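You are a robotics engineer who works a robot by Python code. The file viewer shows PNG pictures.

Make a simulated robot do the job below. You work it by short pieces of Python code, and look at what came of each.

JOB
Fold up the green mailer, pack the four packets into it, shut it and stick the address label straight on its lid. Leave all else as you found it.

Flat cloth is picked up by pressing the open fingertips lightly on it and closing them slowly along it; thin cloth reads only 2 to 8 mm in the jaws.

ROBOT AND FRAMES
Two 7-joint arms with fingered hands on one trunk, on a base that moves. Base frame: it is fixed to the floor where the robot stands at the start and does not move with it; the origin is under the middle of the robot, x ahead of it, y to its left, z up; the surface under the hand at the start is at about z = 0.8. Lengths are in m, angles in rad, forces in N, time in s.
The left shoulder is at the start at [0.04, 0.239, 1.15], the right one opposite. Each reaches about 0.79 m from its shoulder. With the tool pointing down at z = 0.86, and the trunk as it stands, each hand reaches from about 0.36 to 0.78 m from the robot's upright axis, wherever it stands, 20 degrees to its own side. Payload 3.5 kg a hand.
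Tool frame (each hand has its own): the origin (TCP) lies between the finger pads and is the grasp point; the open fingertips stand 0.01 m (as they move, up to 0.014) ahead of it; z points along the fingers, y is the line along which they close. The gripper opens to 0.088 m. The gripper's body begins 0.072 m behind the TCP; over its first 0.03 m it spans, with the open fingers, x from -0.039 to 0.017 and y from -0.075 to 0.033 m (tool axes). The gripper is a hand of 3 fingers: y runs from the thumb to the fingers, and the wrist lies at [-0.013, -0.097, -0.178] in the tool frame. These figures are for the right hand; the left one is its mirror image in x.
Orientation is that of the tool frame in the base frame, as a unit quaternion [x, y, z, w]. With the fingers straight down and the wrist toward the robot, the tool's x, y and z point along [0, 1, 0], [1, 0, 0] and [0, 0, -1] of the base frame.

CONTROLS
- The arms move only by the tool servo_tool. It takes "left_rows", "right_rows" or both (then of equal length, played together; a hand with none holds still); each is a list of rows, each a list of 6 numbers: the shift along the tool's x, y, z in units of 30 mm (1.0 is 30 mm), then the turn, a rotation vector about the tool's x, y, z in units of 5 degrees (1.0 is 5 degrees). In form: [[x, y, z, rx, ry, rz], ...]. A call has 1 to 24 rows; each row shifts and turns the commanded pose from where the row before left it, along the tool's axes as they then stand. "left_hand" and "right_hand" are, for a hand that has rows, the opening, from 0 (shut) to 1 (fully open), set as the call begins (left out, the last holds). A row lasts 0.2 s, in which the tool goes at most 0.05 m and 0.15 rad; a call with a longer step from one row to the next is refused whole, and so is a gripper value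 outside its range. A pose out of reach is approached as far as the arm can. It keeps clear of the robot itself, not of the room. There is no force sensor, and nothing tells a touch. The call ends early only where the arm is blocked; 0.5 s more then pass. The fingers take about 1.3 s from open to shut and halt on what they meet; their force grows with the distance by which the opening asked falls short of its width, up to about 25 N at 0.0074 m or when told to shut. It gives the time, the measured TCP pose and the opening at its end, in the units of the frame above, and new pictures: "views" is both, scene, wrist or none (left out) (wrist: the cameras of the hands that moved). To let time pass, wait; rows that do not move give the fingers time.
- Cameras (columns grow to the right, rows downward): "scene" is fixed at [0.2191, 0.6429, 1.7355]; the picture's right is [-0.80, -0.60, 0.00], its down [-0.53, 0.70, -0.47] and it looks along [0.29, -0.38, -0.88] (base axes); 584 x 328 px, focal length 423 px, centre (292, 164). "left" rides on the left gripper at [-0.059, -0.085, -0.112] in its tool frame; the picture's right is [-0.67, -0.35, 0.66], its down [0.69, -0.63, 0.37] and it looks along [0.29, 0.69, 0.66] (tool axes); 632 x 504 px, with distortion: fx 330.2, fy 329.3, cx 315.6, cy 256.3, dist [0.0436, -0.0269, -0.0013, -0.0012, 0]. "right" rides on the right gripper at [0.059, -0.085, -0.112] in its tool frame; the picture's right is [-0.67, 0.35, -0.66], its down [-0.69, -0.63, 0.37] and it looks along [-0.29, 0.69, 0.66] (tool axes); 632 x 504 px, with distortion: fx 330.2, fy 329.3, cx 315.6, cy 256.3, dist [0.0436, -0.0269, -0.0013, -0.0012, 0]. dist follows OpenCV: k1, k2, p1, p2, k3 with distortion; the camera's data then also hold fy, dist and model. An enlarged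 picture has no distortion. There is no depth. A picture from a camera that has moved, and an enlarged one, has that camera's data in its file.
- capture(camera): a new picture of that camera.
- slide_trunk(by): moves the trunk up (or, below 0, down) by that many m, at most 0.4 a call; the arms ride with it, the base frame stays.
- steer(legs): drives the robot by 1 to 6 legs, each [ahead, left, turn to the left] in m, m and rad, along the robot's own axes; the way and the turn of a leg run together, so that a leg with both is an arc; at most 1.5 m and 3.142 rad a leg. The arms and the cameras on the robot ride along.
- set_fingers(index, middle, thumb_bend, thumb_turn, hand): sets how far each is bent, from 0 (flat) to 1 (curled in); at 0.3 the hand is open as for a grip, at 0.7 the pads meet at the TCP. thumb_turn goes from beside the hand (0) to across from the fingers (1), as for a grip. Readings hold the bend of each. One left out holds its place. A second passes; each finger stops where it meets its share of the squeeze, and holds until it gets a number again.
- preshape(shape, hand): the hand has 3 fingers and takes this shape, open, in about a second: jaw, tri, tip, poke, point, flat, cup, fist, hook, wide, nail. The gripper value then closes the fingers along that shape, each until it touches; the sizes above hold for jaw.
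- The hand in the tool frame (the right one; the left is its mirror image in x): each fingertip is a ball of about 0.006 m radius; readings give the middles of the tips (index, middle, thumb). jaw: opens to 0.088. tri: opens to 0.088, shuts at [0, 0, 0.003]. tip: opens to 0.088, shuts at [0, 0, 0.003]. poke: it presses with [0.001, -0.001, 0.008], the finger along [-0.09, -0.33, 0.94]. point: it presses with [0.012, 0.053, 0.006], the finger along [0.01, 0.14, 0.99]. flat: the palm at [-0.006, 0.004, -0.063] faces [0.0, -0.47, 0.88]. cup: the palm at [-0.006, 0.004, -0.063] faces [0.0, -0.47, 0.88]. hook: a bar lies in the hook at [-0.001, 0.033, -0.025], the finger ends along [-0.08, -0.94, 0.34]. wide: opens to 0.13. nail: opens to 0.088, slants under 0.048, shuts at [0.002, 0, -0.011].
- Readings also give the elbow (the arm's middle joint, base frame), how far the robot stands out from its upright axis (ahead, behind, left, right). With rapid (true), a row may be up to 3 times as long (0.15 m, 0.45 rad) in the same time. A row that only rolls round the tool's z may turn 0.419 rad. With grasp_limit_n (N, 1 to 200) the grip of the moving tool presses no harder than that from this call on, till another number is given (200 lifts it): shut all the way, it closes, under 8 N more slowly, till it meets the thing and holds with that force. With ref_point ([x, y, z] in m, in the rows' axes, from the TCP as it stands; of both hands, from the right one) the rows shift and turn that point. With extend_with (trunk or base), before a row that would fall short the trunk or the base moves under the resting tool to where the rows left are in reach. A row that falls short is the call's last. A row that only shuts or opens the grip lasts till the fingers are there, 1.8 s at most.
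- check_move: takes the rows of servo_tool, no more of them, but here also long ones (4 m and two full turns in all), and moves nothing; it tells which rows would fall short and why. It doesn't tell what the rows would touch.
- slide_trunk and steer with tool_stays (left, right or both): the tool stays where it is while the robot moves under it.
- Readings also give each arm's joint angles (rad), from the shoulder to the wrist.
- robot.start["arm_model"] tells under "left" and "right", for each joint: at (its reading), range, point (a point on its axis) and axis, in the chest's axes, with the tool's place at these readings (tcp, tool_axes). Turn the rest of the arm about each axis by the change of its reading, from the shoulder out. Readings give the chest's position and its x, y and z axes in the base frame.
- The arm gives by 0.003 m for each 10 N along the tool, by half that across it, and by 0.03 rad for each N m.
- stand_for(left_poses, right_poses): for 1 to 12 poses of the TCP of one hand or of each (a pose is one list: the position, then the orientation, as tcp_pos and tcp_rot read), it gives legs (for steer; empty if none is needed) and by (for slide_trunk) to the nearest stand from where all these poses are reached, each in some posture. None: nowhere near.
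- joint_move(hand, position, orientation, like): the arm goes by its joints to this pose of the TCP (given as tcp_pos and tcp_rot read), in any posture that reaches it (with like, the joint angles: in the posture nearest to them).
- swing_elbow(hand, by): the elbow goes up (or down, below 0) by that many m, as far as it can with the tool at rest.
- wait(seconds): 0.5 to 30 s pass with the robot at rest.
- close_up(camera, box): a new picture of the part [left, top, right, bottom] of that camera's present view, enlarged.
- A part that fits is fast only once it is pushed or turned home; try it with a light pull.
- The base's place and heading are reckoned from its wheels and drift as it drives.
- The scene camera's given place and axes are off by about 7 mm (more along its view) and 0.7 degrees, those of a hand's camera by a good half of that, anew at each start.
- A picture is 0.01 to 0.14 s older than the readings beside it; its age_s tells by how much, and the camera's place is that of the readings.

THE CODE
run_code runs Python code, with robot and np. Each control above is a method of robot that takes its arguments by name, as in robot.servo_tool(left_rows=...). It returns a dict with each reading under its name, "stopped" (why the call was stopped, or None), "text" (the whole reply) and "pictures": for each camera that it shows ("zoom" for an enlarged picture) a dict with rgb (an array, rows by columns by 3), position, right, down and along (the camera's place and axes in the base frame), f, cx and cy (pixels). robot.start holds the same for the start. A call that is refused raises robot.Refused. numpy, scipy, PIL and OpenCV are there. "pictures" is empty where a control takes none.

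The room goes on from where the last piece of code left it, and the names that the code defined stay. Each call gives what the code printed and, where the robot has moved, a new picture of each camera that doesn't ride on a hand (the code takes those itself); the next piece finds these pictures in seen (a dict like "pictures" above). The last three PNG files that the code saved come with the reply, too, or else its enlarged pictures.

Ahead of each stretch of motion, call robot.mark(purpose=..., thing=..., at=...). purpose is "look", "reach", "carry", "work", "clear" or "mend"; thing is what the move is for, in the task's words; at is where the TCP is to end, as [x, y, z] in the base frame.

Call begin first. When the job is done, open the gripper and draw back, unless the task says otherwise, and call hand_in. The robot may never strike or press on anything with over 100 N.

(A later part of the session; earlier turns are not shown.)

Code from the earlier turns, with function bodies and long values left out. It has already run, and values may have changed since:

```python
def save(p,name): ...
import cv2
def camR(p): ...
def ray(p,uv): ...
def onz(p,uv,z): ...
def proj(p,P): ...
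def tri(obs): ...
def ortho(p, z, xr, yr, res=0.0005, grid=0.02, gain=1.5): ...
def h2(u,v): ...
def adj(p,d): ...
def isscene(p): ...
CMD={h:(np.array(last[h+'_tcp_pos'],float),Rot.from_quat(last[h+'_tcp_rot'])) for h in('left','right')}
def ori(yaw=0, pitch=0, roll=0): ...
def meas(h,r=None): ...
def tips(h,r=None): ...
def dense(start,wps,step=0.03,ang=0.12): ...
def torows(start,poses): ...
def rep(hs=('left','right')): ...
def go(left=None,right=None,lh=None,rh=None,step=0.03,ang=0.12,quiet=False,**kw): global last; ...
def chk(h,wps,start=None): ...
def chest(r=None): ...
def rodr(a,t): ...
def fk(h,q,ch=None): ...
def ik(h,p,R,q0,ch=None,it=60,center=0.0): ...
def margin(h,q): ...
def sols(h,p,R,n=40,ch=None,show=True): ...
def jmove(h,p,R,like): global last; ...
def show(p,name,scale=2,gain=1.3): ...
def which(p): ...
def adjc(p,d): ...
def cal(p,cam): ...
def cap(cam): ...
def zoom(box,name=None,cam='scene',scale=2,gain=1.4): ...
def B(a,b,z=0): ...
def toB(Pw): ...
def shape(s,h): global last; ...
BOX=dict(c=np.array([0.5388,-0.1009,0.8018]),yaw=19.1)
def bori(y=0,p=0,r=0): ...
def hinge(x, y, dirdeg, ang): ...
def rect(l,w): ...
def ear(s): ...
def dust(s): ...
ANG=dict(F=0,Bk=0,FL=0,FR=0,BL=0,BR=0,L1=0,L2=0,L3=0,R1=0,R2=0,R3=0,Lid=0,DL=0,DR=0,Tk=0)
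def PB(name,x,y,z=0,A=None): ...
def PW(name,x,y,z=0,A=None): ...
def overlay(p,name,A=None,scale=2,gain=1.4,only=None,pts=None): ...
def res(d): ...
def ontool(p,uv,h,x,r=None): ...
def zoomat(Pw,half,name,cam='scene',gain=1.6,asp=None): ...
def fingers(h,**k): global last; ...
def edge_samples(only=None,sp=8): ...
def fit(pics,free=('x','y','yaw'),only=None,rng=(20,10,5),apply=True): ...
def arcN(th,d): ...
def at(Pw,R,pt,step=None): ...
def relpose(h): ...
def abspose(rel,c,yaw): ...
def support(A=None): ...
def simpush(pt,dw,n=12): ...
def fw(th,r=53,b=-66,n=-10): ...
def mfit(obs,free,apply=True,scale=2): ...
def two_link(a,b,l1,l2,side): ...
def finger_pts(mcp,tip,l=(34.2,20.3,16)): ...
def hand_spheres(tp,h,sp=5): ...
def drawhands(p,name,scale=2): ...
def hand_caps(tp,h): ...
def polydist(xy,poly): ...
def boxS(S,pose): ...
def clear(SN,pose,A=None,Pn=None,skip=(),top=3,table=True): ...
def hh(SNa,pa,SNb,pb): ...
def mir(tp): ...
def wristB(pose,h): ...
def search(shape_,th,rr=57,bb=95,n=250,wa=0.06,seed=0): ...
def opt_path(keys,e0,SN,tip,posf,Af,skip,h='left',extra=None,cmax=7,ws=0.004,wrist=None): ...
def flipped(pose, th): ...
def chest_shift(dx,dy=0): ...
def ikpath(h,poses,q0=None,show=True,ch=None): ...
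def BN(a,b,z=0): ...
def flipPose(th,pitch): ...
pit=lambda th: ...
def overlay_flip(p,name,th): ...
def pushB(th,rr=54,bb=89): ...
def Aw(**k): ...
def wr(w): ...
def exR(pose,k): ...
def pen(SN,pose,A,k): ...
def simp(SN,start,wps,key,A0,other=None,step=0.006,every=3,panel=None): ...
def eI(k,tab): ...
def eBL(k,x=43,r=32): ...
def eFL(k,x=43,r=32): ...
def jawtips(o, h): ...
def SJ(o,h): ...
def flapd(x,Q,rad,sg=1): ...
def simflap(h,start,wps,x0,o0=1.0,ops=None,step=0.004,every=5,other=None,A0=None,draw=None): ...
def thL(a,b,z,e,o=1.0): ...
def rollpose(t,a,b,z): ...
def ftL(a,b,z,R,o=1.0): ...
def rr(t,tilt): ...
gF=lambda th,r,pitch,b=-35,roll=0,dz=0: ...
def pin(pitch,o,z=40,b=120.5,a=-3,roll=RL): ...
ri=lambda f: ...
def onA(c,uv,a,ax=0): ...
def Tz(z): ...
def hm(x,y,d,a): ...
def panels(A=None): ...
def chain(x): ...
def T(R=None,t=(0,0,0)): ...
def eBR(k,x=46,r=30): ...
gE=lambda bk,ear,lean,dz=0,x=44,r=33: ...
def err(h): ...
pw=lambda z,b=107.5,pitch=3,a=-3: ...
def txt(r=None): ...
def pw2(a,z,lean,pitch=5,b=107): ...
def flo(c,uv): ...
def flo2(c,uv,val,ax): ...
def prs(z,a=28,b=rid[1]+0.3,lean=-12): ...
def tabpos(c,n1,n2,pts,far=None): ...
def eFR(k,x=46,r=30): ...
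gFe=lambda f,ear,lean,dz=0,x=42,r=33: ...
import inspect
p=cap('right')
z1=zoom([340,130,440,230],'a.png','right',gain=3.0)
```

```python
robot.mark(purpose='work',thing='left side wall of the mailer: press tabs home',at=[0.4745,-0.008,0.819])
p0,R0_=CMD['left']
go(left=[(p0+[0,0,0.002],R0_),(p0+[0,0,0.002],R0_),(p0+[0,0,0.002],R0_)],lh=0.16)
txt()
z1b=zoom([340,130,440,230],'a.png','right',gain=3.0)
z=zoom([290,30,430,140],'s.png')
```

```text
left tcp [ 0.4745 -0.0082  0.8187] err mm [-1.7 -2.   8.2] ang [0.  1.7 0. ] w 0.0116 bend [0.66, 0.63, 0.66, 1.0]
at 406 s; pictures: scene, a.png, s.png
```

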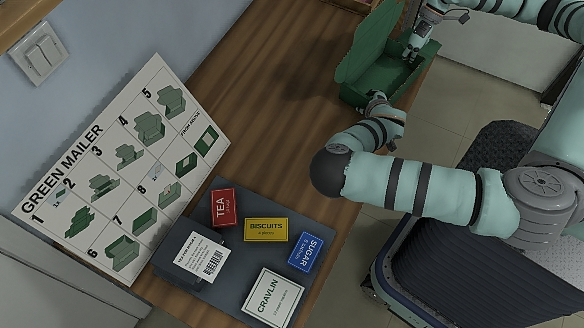

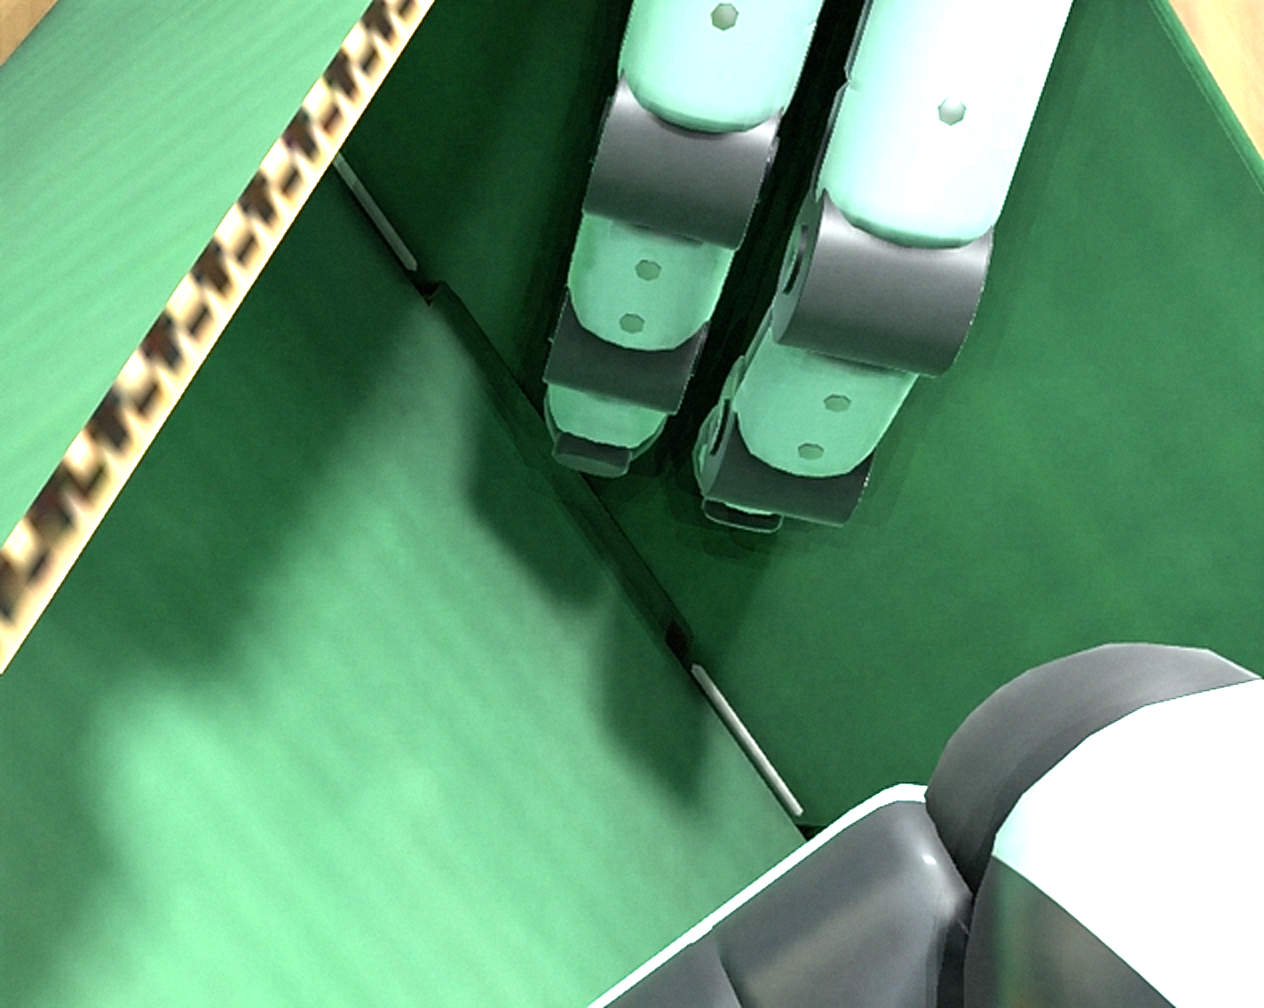

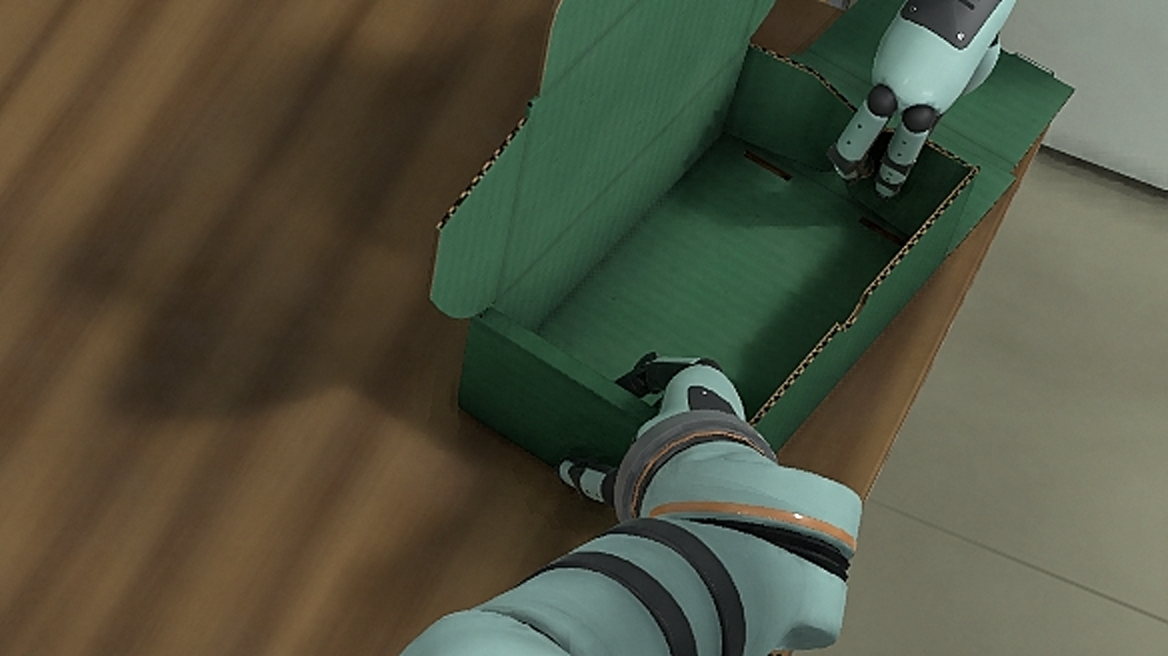

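```python
p0,R0_=CMD['left']
go(left=[(p0+[-0.001,0,0.006],R0_),(p0+[-0.0015,-0.001,0.0125],R0_)],lh=0.24)
z1c=zoom([340,130,440,230],'a.png','right',gain=3.0)
z=zoom([320,60,400,120],'s.png')
p=cap('left'); show(p,'l.png')
```

```text
left tcp [ 0.4763 -0.0062  0.8236] err mm [1.6 1.  0.6] ang [0.2 0.3 0.1] w 0.0195 bend [0.61, 0.61, 0.61, 1.0]
at 407 s; pictures: scene, a.png, s.png, l.png
```

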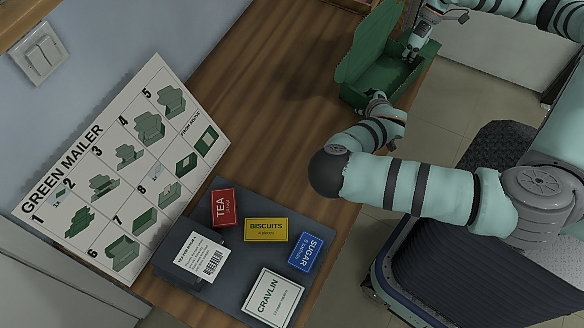

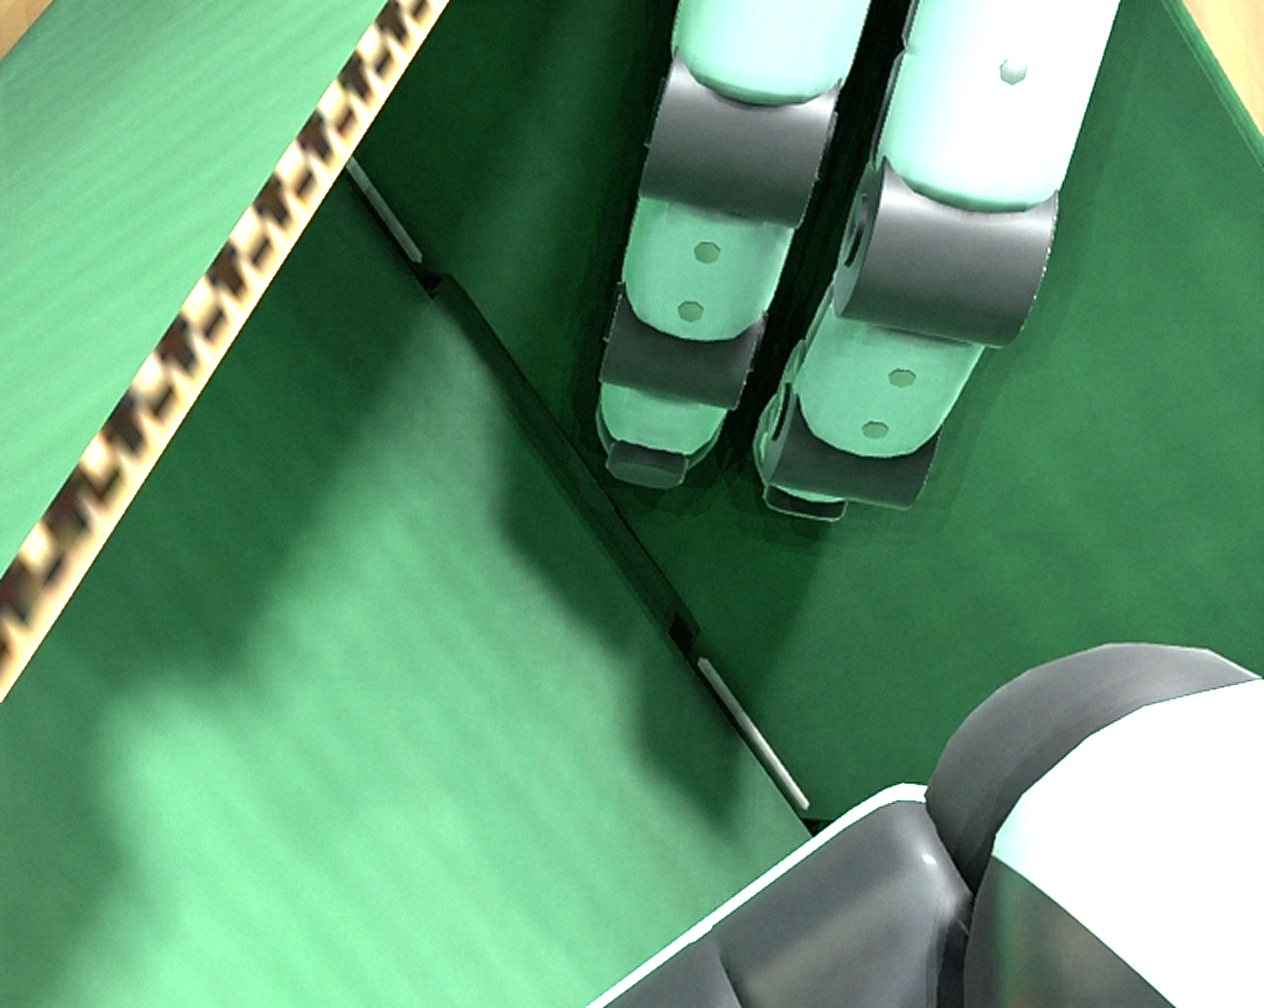

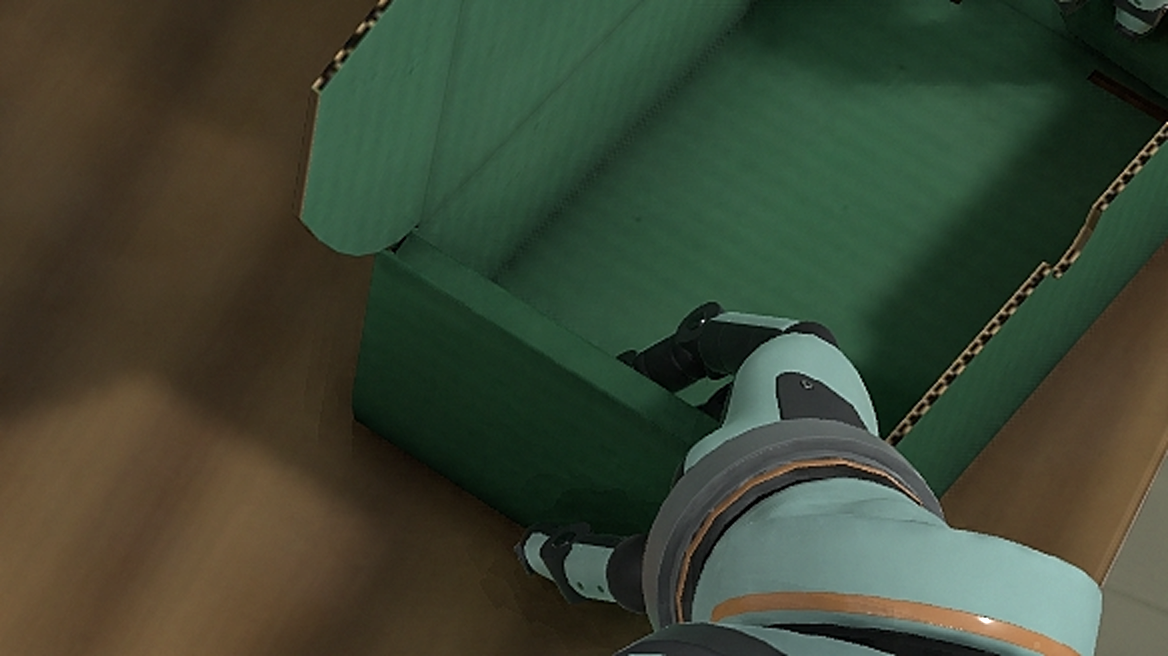

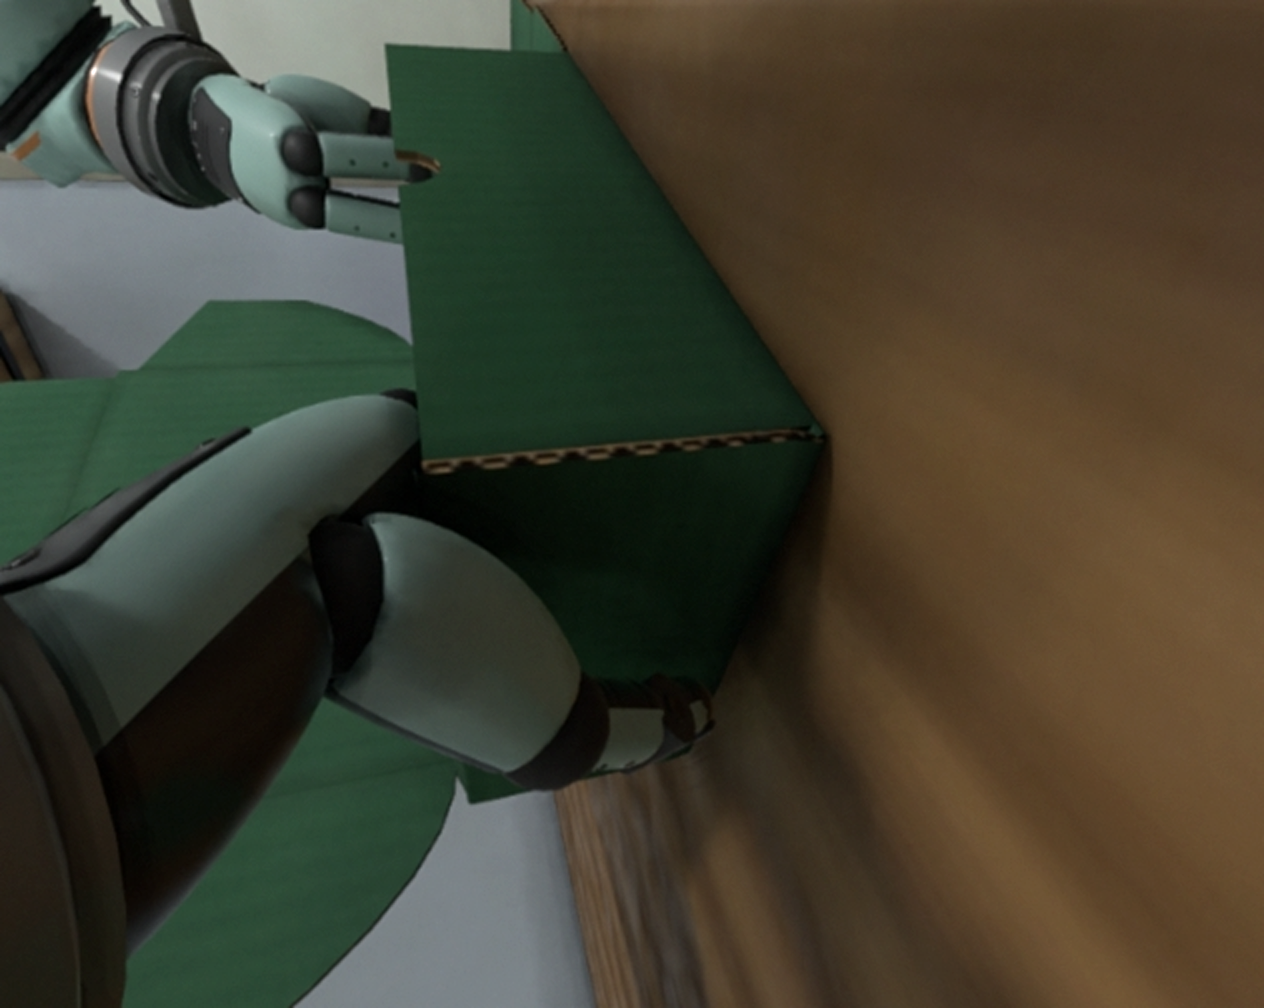

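```python
def prof(p,c,d,L=30,Wd=40):
    im=cv2.resize(p['rgb'],None,fx=2,fy=2,interpolation=cv2.INTER_CUBIC).astype(np.float32)
    d=np.array(d,float); d/=np.linalg.norm(d); n=np.array([d[1],-d[0]])
    s=np.arange(-L,L+1); t=np.arange(-Wd,Wd+.01,1.0)
    X=c[0]+s[None,:]*d[0]+t[:,None]*n[0]; Y=c[1]+s[None,:]*d[1]+t[:,None]*n[1]
    return t,cv2.remap(im,X.astype(np.float32),Y.astype(np.float32),cv2.INTER_LINEAR).mean(1)
for nm,p in (('pinched',z1),('loose',z1b),('free',z1c)):
    t,v=prof(p,(750,738),(0.578,0.816),L=25,Wd=26)
    print(nm,' '.join('%d'%x for x in v[:,1]))
print(toB(z1c['position']), z1c['f'])
zz=zoom([385,185,415,220],'a.png','right',gain=4.0)
zz2=zoom([350,140,385,175],'b.png','right',gain=5.0)
```

```text
pinched 45 45 45 47 48 42 25 8 1 1 7 14 18 19 21 24 28 33 42 51 58 62 69 82 91 80 50 26 19 24 27 27 26 26 26 26 27 28 28 29 29 29 30 30 30 30 30 31 31 31 31 31 31
loose 46 46 46 46 46 45 45 44 44 45 47 45 34 21 15 16 20 25 29 36 46 54 60 65 73 85 90 73 43 22 20 25 27 27 27 27 27 27 28 28 29 29 29 30 30 30 30 31 31 31 31 31 32
free 25 25 25 25 25 25 25 25 25 26 26 26 26 25 25 25 26 27 27 20 11 8 10 12 13 18 23 27 32 39 45 50 54 60 70 74 60 36 19 17 21 23 23 23 23 24 24 25 25 26 26 27 27
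[ -92.9811 -191.7095  131.8606] 1672.9
at 407 s; pictures: a.png, b.png
```

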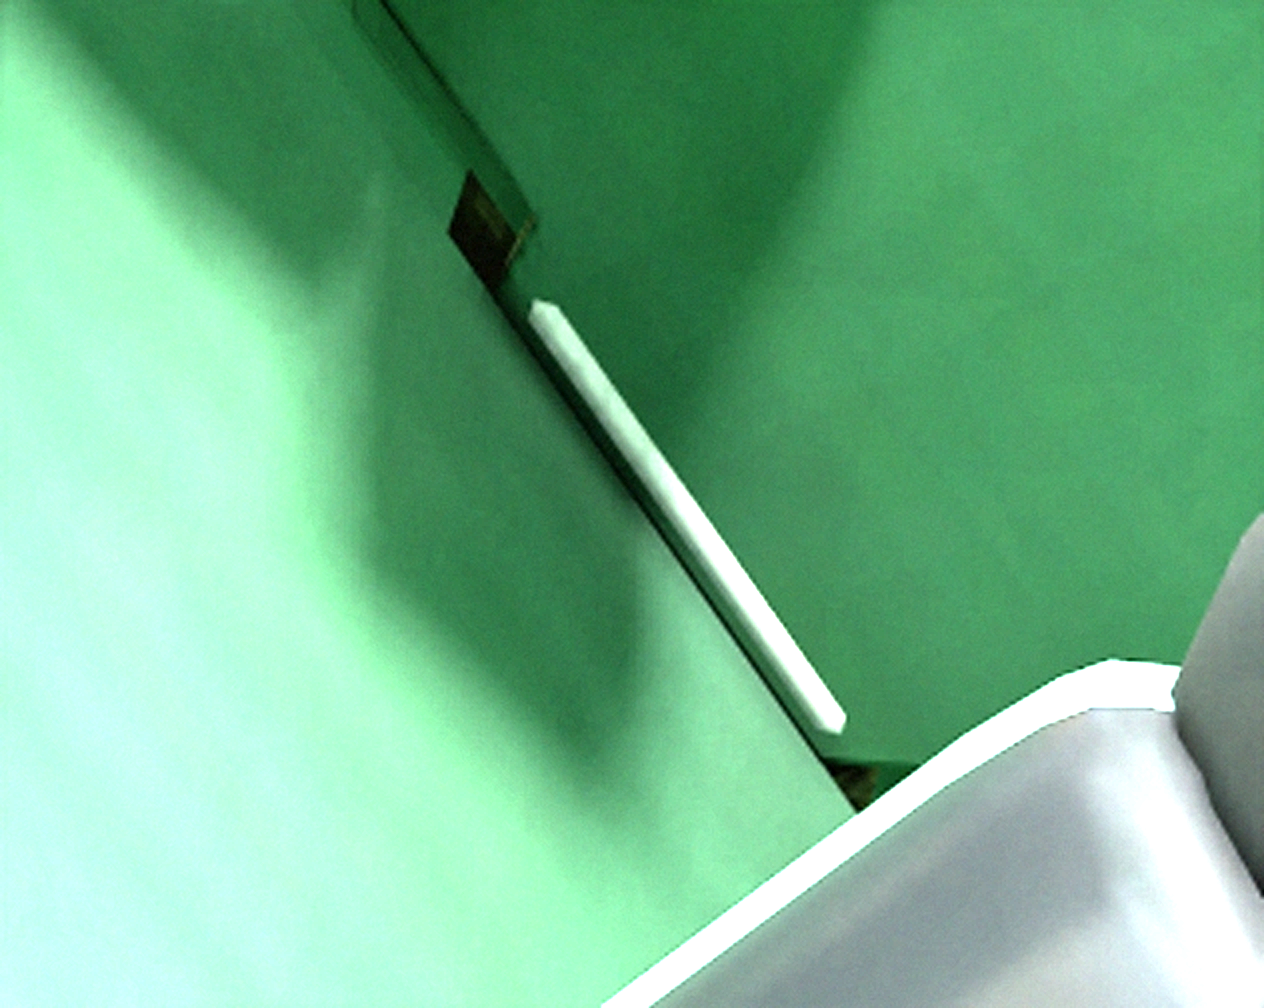

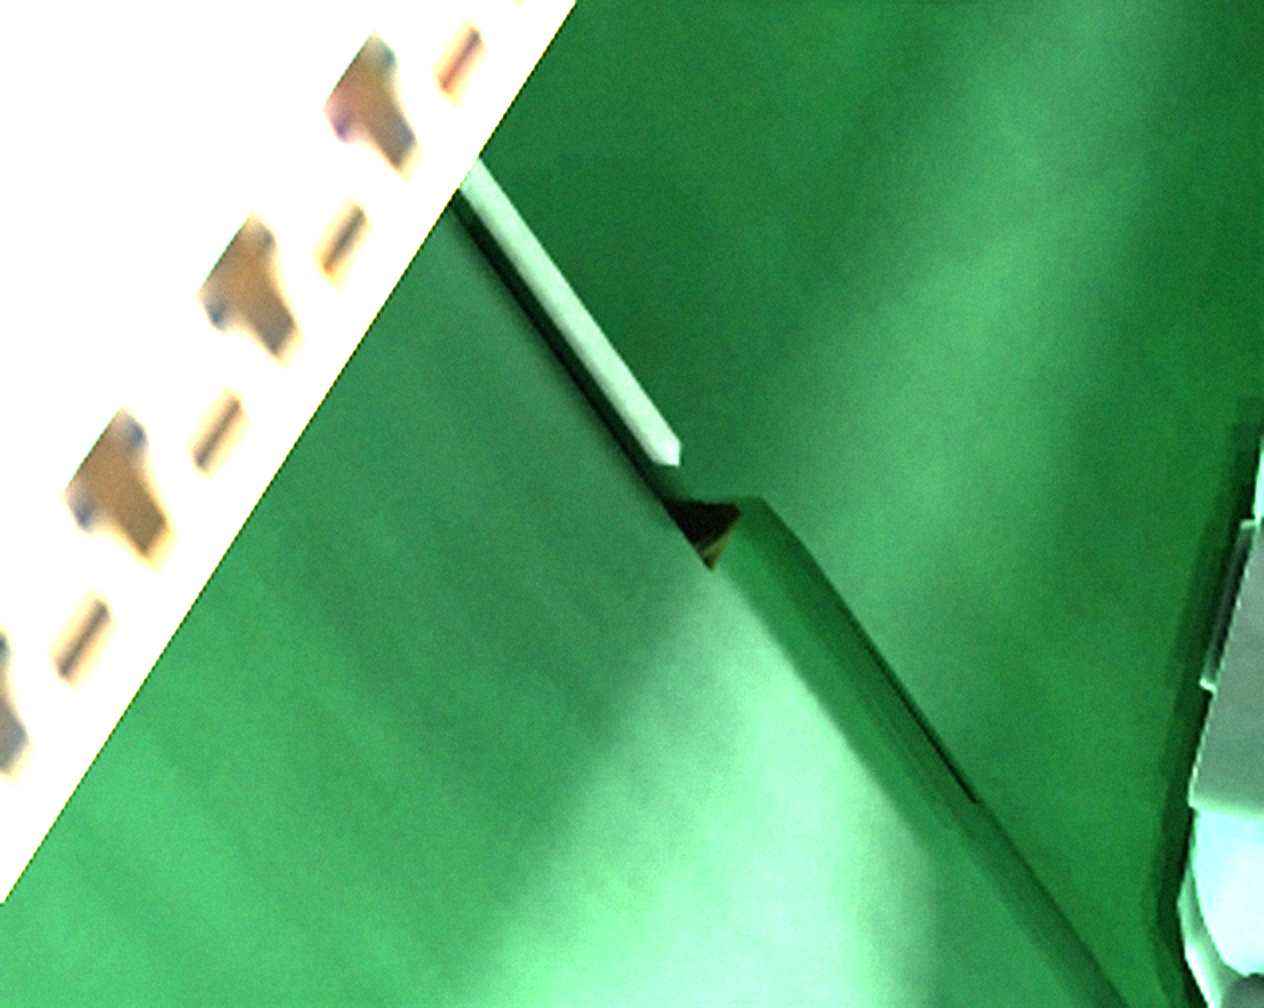

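```python
print(toB(meas('left')[0]), toB(CMD['left'][0]))
for a in (-5,10,20,30):
  for lean in (30,39):
    for z in range(50,5,-1):
        c=clear(SJ(0.2,'left'),pw2(a,z,lean),skip=[('idx','L3'),('mid','L3'),('thd','L1')],top=3)
        if c[0][0]<0: break
    print(a,lean,z,c)
zs=zoomat(B(-33,-244,0),9,'s.png',gain=2.0)
```

```text
[ -3.365  110.7414  21.8   ] [ -4.9265 109.6824  21.2   ]
-5 30 20 [(-0.5, 'palm', 'L2'), (0.3, 'palm', 'L3'), (2.8, 'th2', 'L1')]
-5 39 26 [(-0.7, 'palm', 'L2'), (0.0, 'palm', 'L3'), (2.8, 'th2', 'L1')]
10 30 20 [(-0.5, 'palm', 'L2'), (0.3, 'palm', 'L3'), (2.8, 'th2', 'L1')]
10 39 26 [(-0.7, 'palm', 'L2'), (0.0, 'palm', 'L3'), (2.8, 'th2', 'L1')]
20 30 20 [(-0.5, 'palm', 'L2'), (0.3, 'palm', 'L3'), (2.8, 'th2', 'L1')]
20 39 26 [(-0.7, 'palm', 'L2'), (0.0, 'palm', 'L3'), (2.8, 'th2', 'L1')]
30 30 20 [(-0.5, 'palm', 'L2'), (0.3, 'palm', 'L3'), (2.8, 'th2', 'L1')]
30 39 26 [(-0.7, 'palm', 'L2'), (0.0, 'palm', 'L3'), (2.8, 'th2', 'L1')]
at 407 s; pictures: s.png
```

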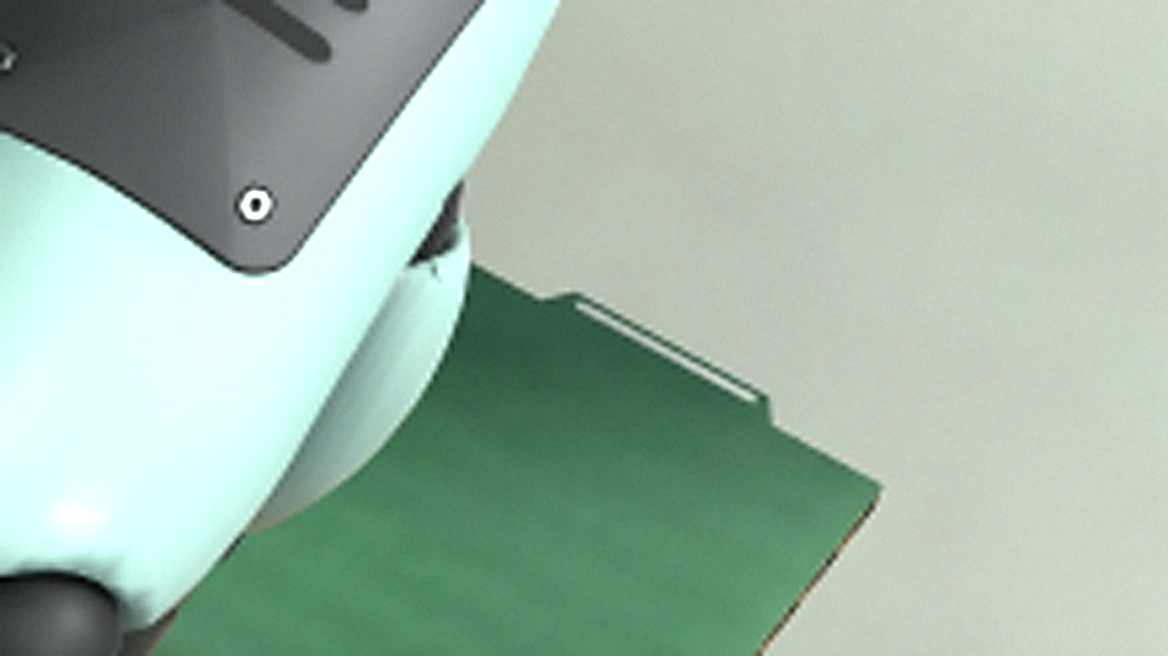

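```python
robot.mark(purpose='work',thing='left side wall of the mailer: press its top down',at=[float(v) for v in B(22,109,18)])
go(left=[pw2(2,29,39,5,109.5),pw2(22,28,39,5,109),pw2(22,20,39,5,109)],step=0.012,lh=0.2,quiet=True)
z=20
while z>6:
    e=err('left'); print(z,e.round(1),toB(meas('left')[0]).round(1))
    if e[2]>7: break
    z-= max(2,8-max(e[2],0)) if e[2]>1.5 else 5
    go(left=[pw2(22,z,39,5,109)],quiet=True)
zz=zoom([385,185,415,220],'a.png','right',gain=4.0)
z1d=zoom([340,130,440,230],'b.png','right',gain=3.0)
p=cap('left'); show(p,'l.png')
```

```text
20 [-0.4  0.5  1.5] [ 21.6 109.5  21.5]
13.500000000000057 [-0.7 -0.7  5.4] [ 21.3 108.3  18.9]
10.900000000000016 [-1.2 -1.5  5.9] [ 20.9 107.4  16.8]
8.800000000000033 [-1.6 -0.4  7.1] [ 20.4 108.5  15.9]
at 410 s; pictures: scene, a.png, b.png, l.png
```

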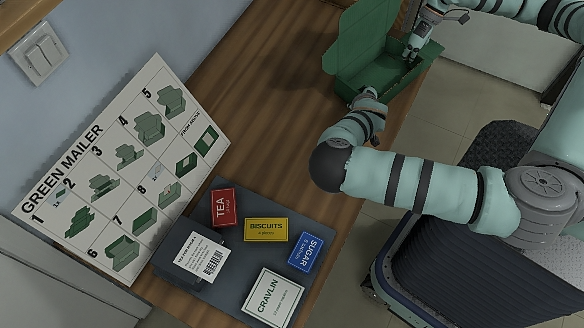

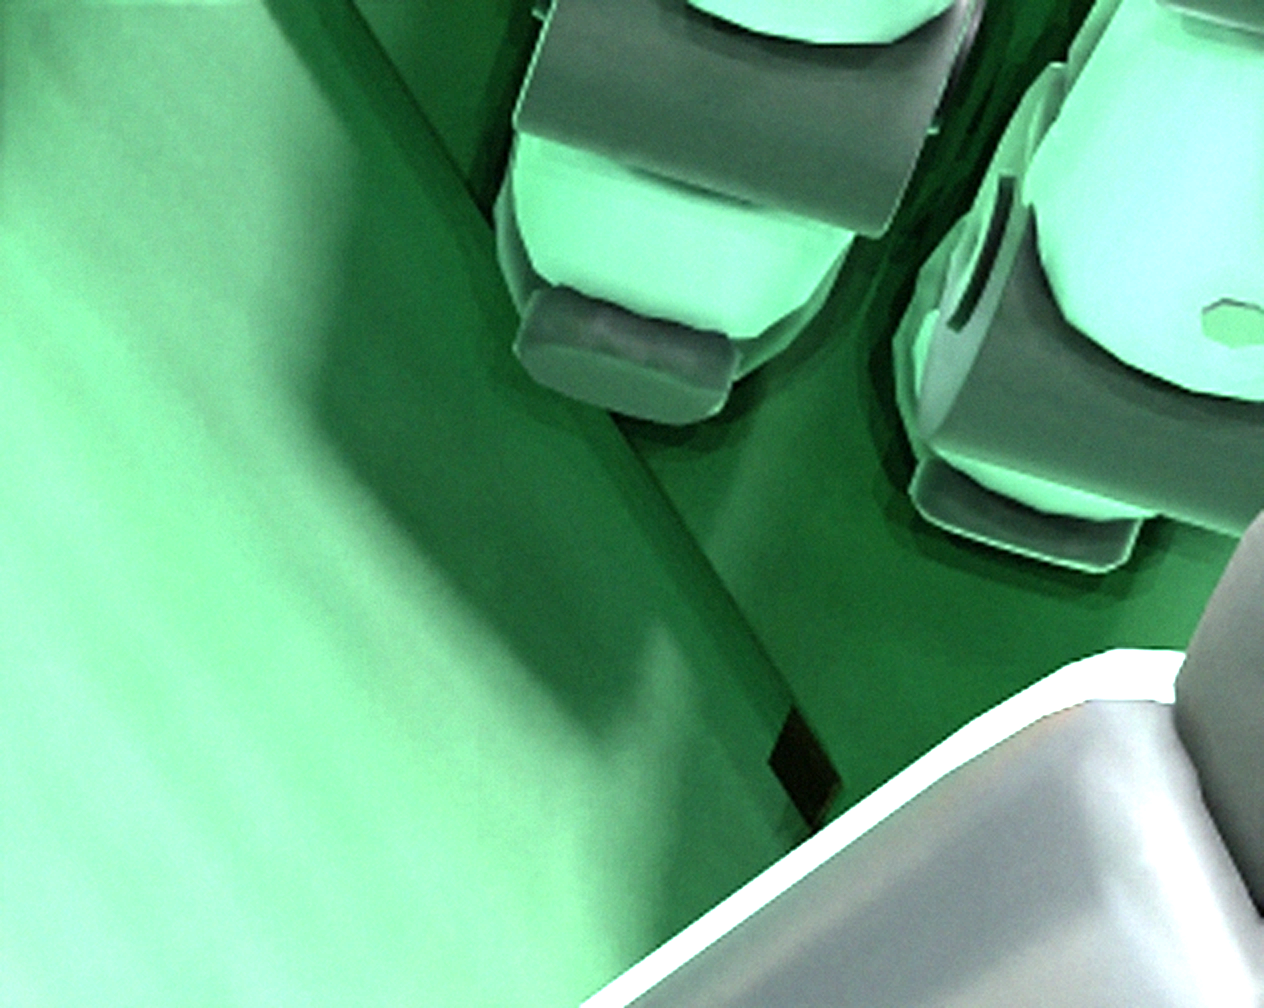

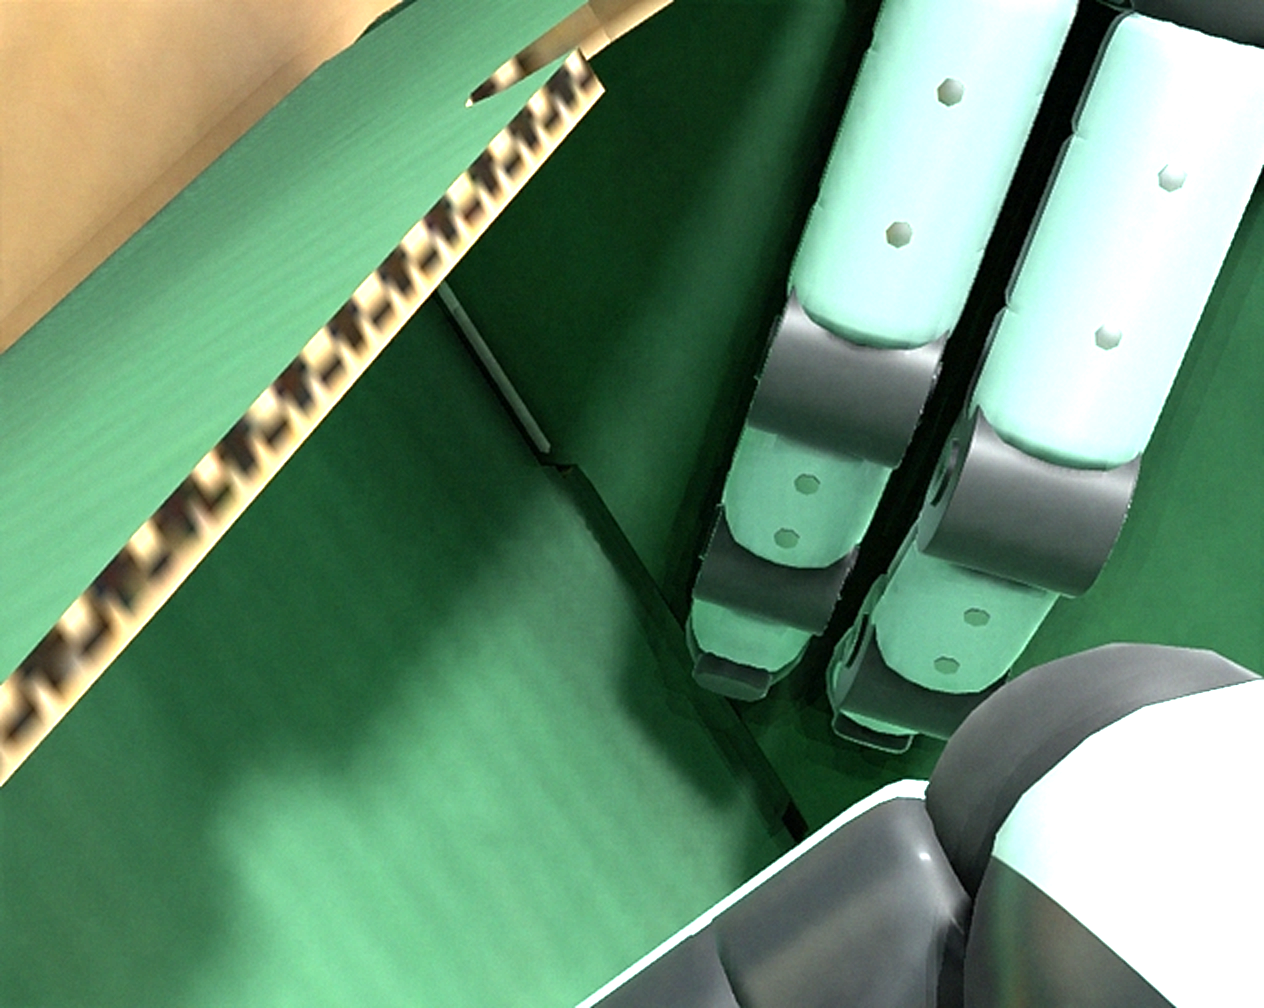

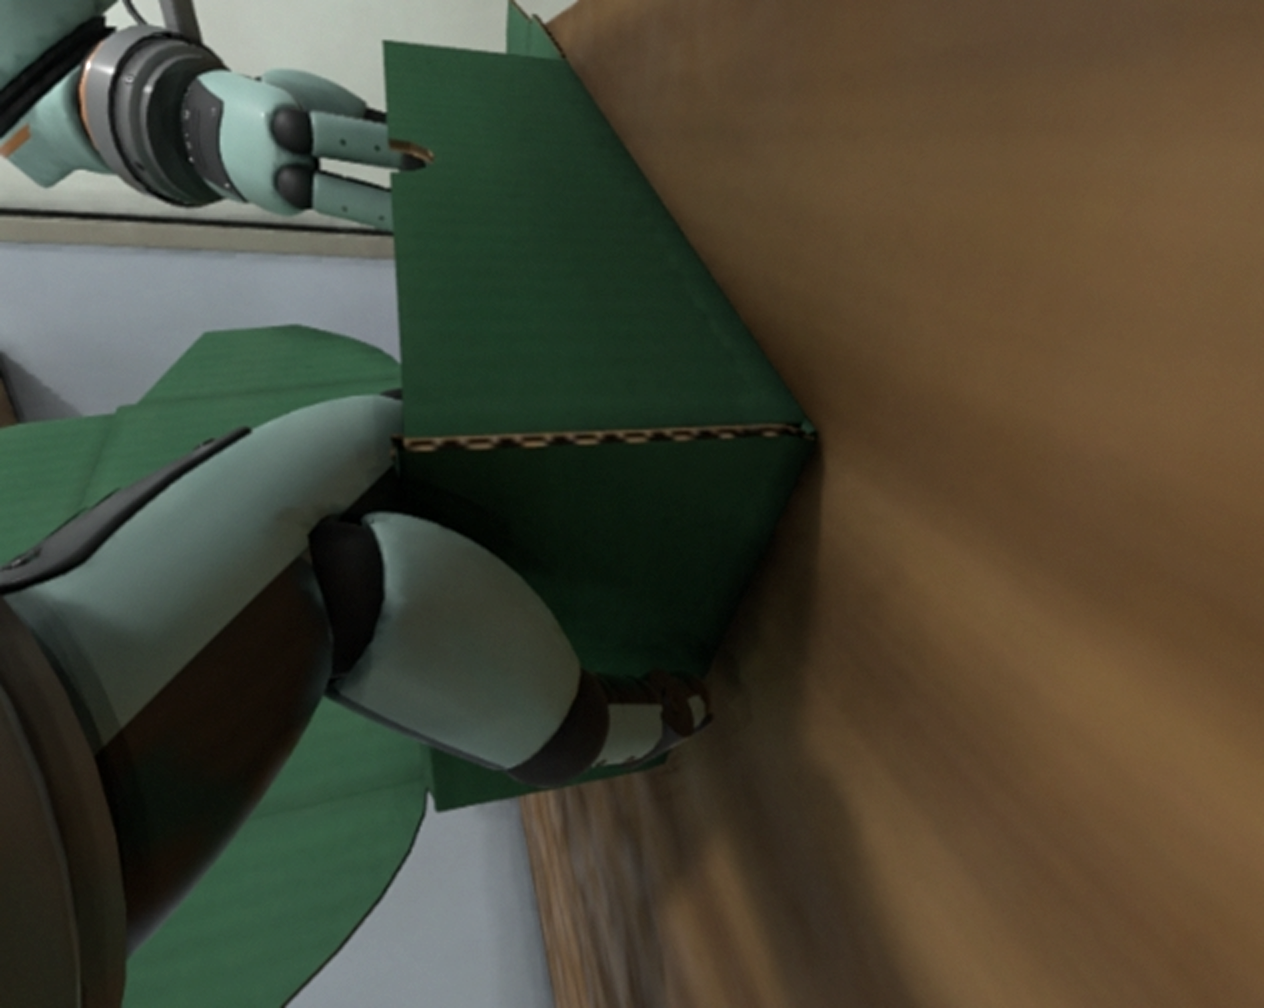

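```python
rep()
za=zoom([370,160,400,190],'a.png','right',gain=5.0)
ps=zoom([280,10,450,140],'s.png')
pr=cap('right'); show(pr,'r.png')
pl=p
```

```text
left tcp [ 0.5    -0.0093  0.8177] err mm [-1.6 -0.4  7.1] ang [0.2 1.5 0.2] w 0.0181 bend [0.63, 0.62, 0.62, 1.0]
right tcp [ 0.4483 -0.2253  0.8319] err mm [-0.   2.5  1.8] ang [ 0.3 -0.  -0.1] w 0.0001 bend [0.7, 0.71, 0.7, 1.0]
at 410 s; pictures: a.png, s.png, r.png
```

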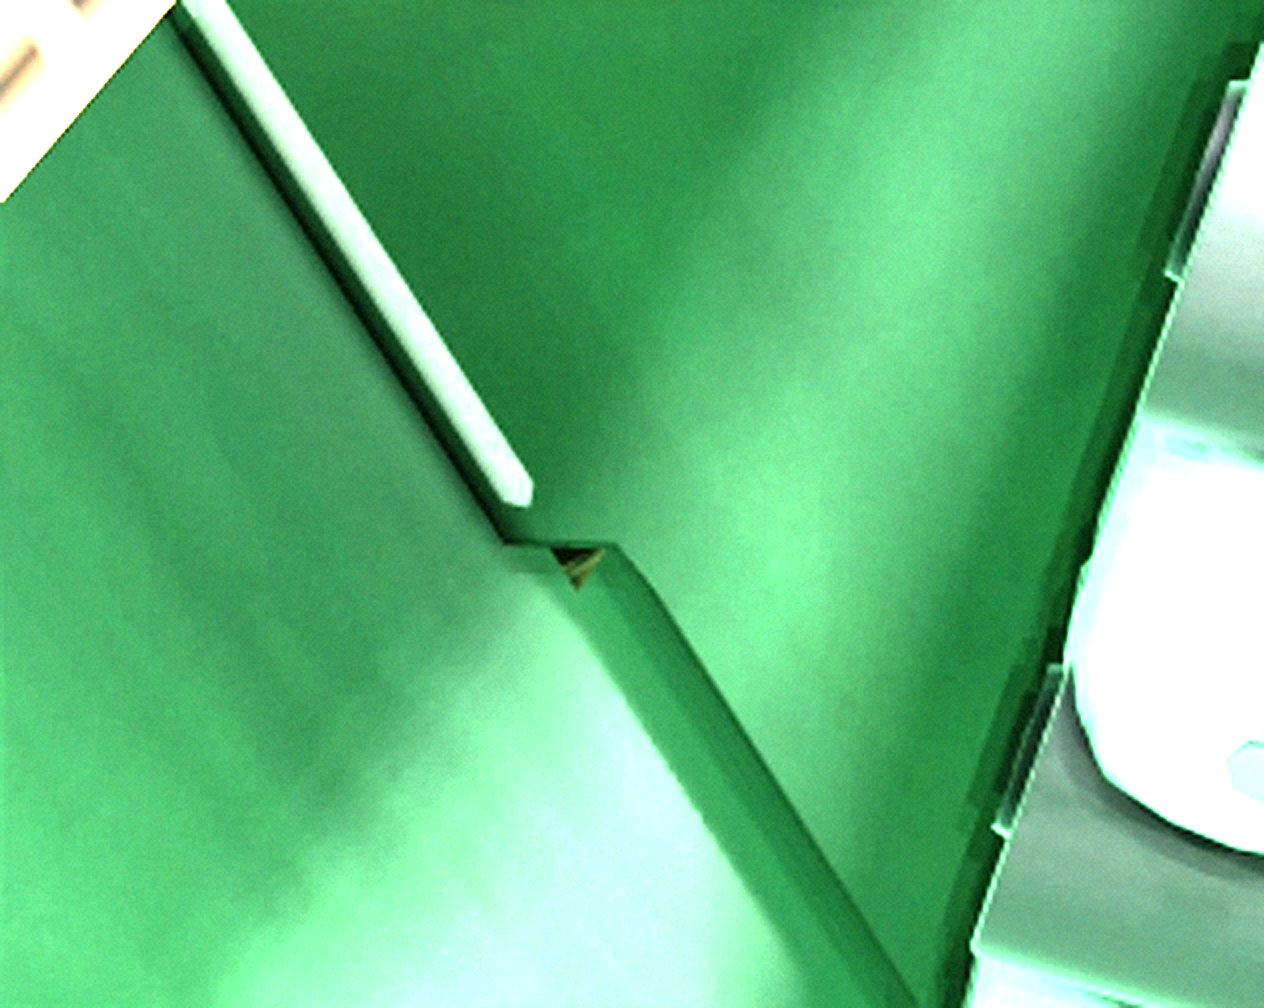

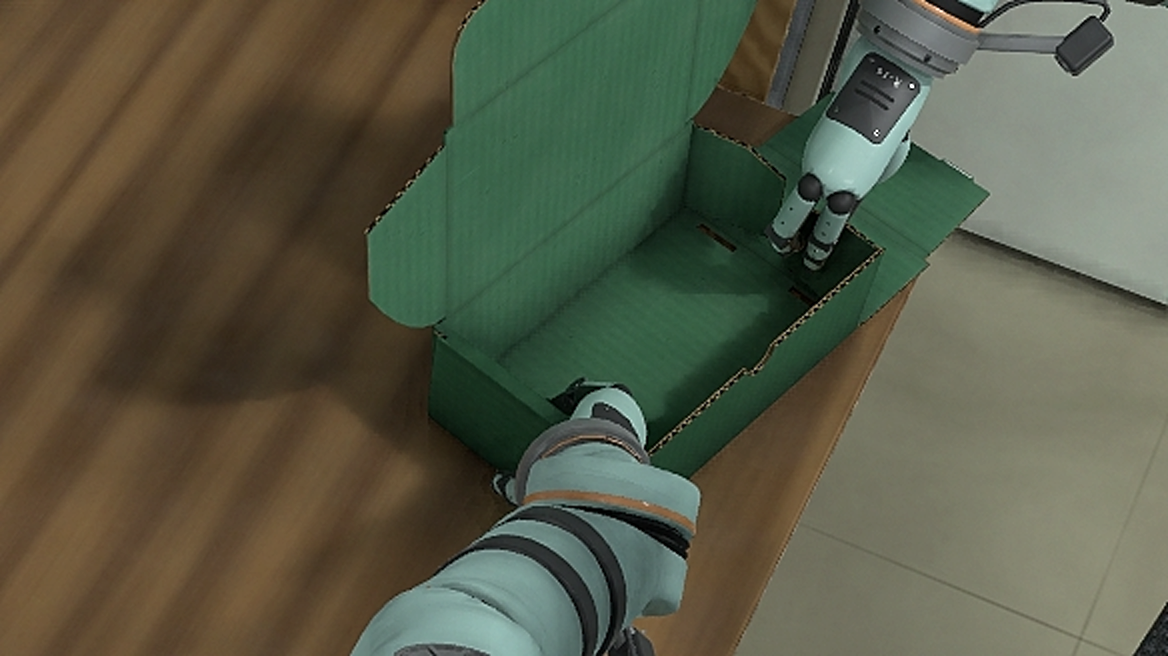

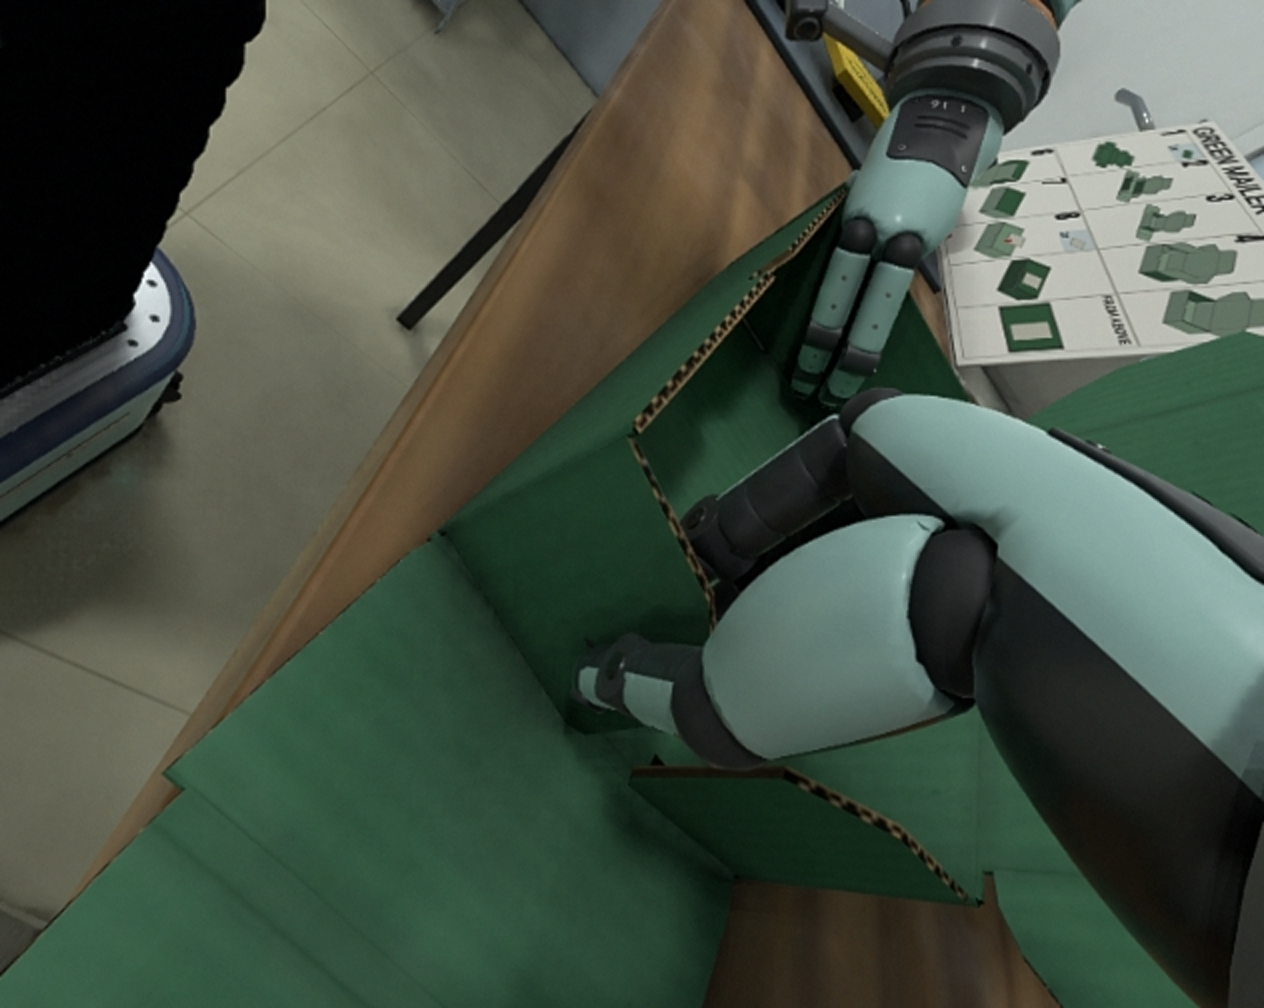

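```python
print({k:v[1] for k,v in panels().items()})
obs=[(ps,'F',(63.7,-108),(651,453)),(ps,'F',(63.7,108),(882,250))]
print(PB('F',63.7,108),PB('Bk',65.5,108),PB('L1',66.2,65),PB('R1',66.2,65),PB('R3',63.2,58.5),PB('Lid',123.5,100))
overlay(ps,'s.png'); overlay(pr,'r.png')
```

```text
{'base': [(-65.5, -109.6), (65.5, -109.6), (65.5, 109.6), (-65.5, 109.6)], 'F': [(0, -108.3), (63.7, -108.3), (63.7, -11), (53, -5), (53, 5), (63.7, 11), (63.7, 108.3), (0, 108.3)], 'FL': [(0, 2), (55.7, 2.1), (59.7, 6.1), (59.7, 45.4), (34.6, 59.3), (0, 61.5)], 'FR': [(0, -2), (55.7, -2.1), (59.7, -6.1), (59.7, -45.4), (34.6, -59.3), (0, -61.5)], 'Bk': [(0, -108.3), (65.5, -108.3), (65.5, 108.3), (0, 108.3)], 'BL': [(0, -2), (55.7, -2.1), (59.7, -6.1), (59.7, -45.4), (34.6, -59.3), (0, -61.5)], 'BR': [(0, 2), (55.7, 2.1), (59.7, 6.1), (59.7, 45.4), (34.6, 59.3), (0, 61.5)], 'Lid': [(0, -100.5), (123.5, -100.5), (123.5, 100.5), (0, 100.5)], 'DL': [(0, -2), (10, -3), (25, -13), (40, -30), (55, -53.6), (55, -97), (0, -116)], 'DR': [(0, 2), (10, 3), (25, 13), (40, 30), (55, 53.6), (55, 97), (0, 116)], 'Tk': [(0, -95), (42, -95), (53, -90), (58, -79), (58, 79), (53, 90), (42, 95), (0, 95)], 'L1': [(0, -65.0), (66.2, -65.0), (66.2, 65.0), (0, 65.0)], 'L2': [(0, -58.5), (6.3, -58.5), (6.3, 58.5), (0, 58.5)], 'L3': [(0, -58.5), (63.2, -58.5), (63.2, -46), (66.4, -44), (66.4, -23), (63.2, -21), (63.2, 21), (66.4, 23), (66.4, 44), (63.2, 46), (63.2, 58.5), (0, 58.5)], 'R1': [(0, -65.0), (66.2, -65.0), (66.2, 65.0), (0, 65.0)], 'R2': [(0, -58.5), (6.3, -58.5), (6.3, 58.5), (0, 58.5)], 'R3': [(0, -58.5), (63.2, -58.5), (63.2, -46), (66.4, -44), (66.4, -23), (63.2, -21), (63.2, 21), (66.4, 23), (66.4, 44), (63.2, 46), (63.2, 58.5), (0, 58.5)]}
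[ -66.0559 -108.       63.6976] [ 64.3569 108.      65.49  ] [-65.     109.7488  64.9096] [  65.  -176.6    0. ] [  58.5 -246.1    0. ] [ 68.667  100.     188.9148]
at 410 s; pictures: s.png, r.png
```

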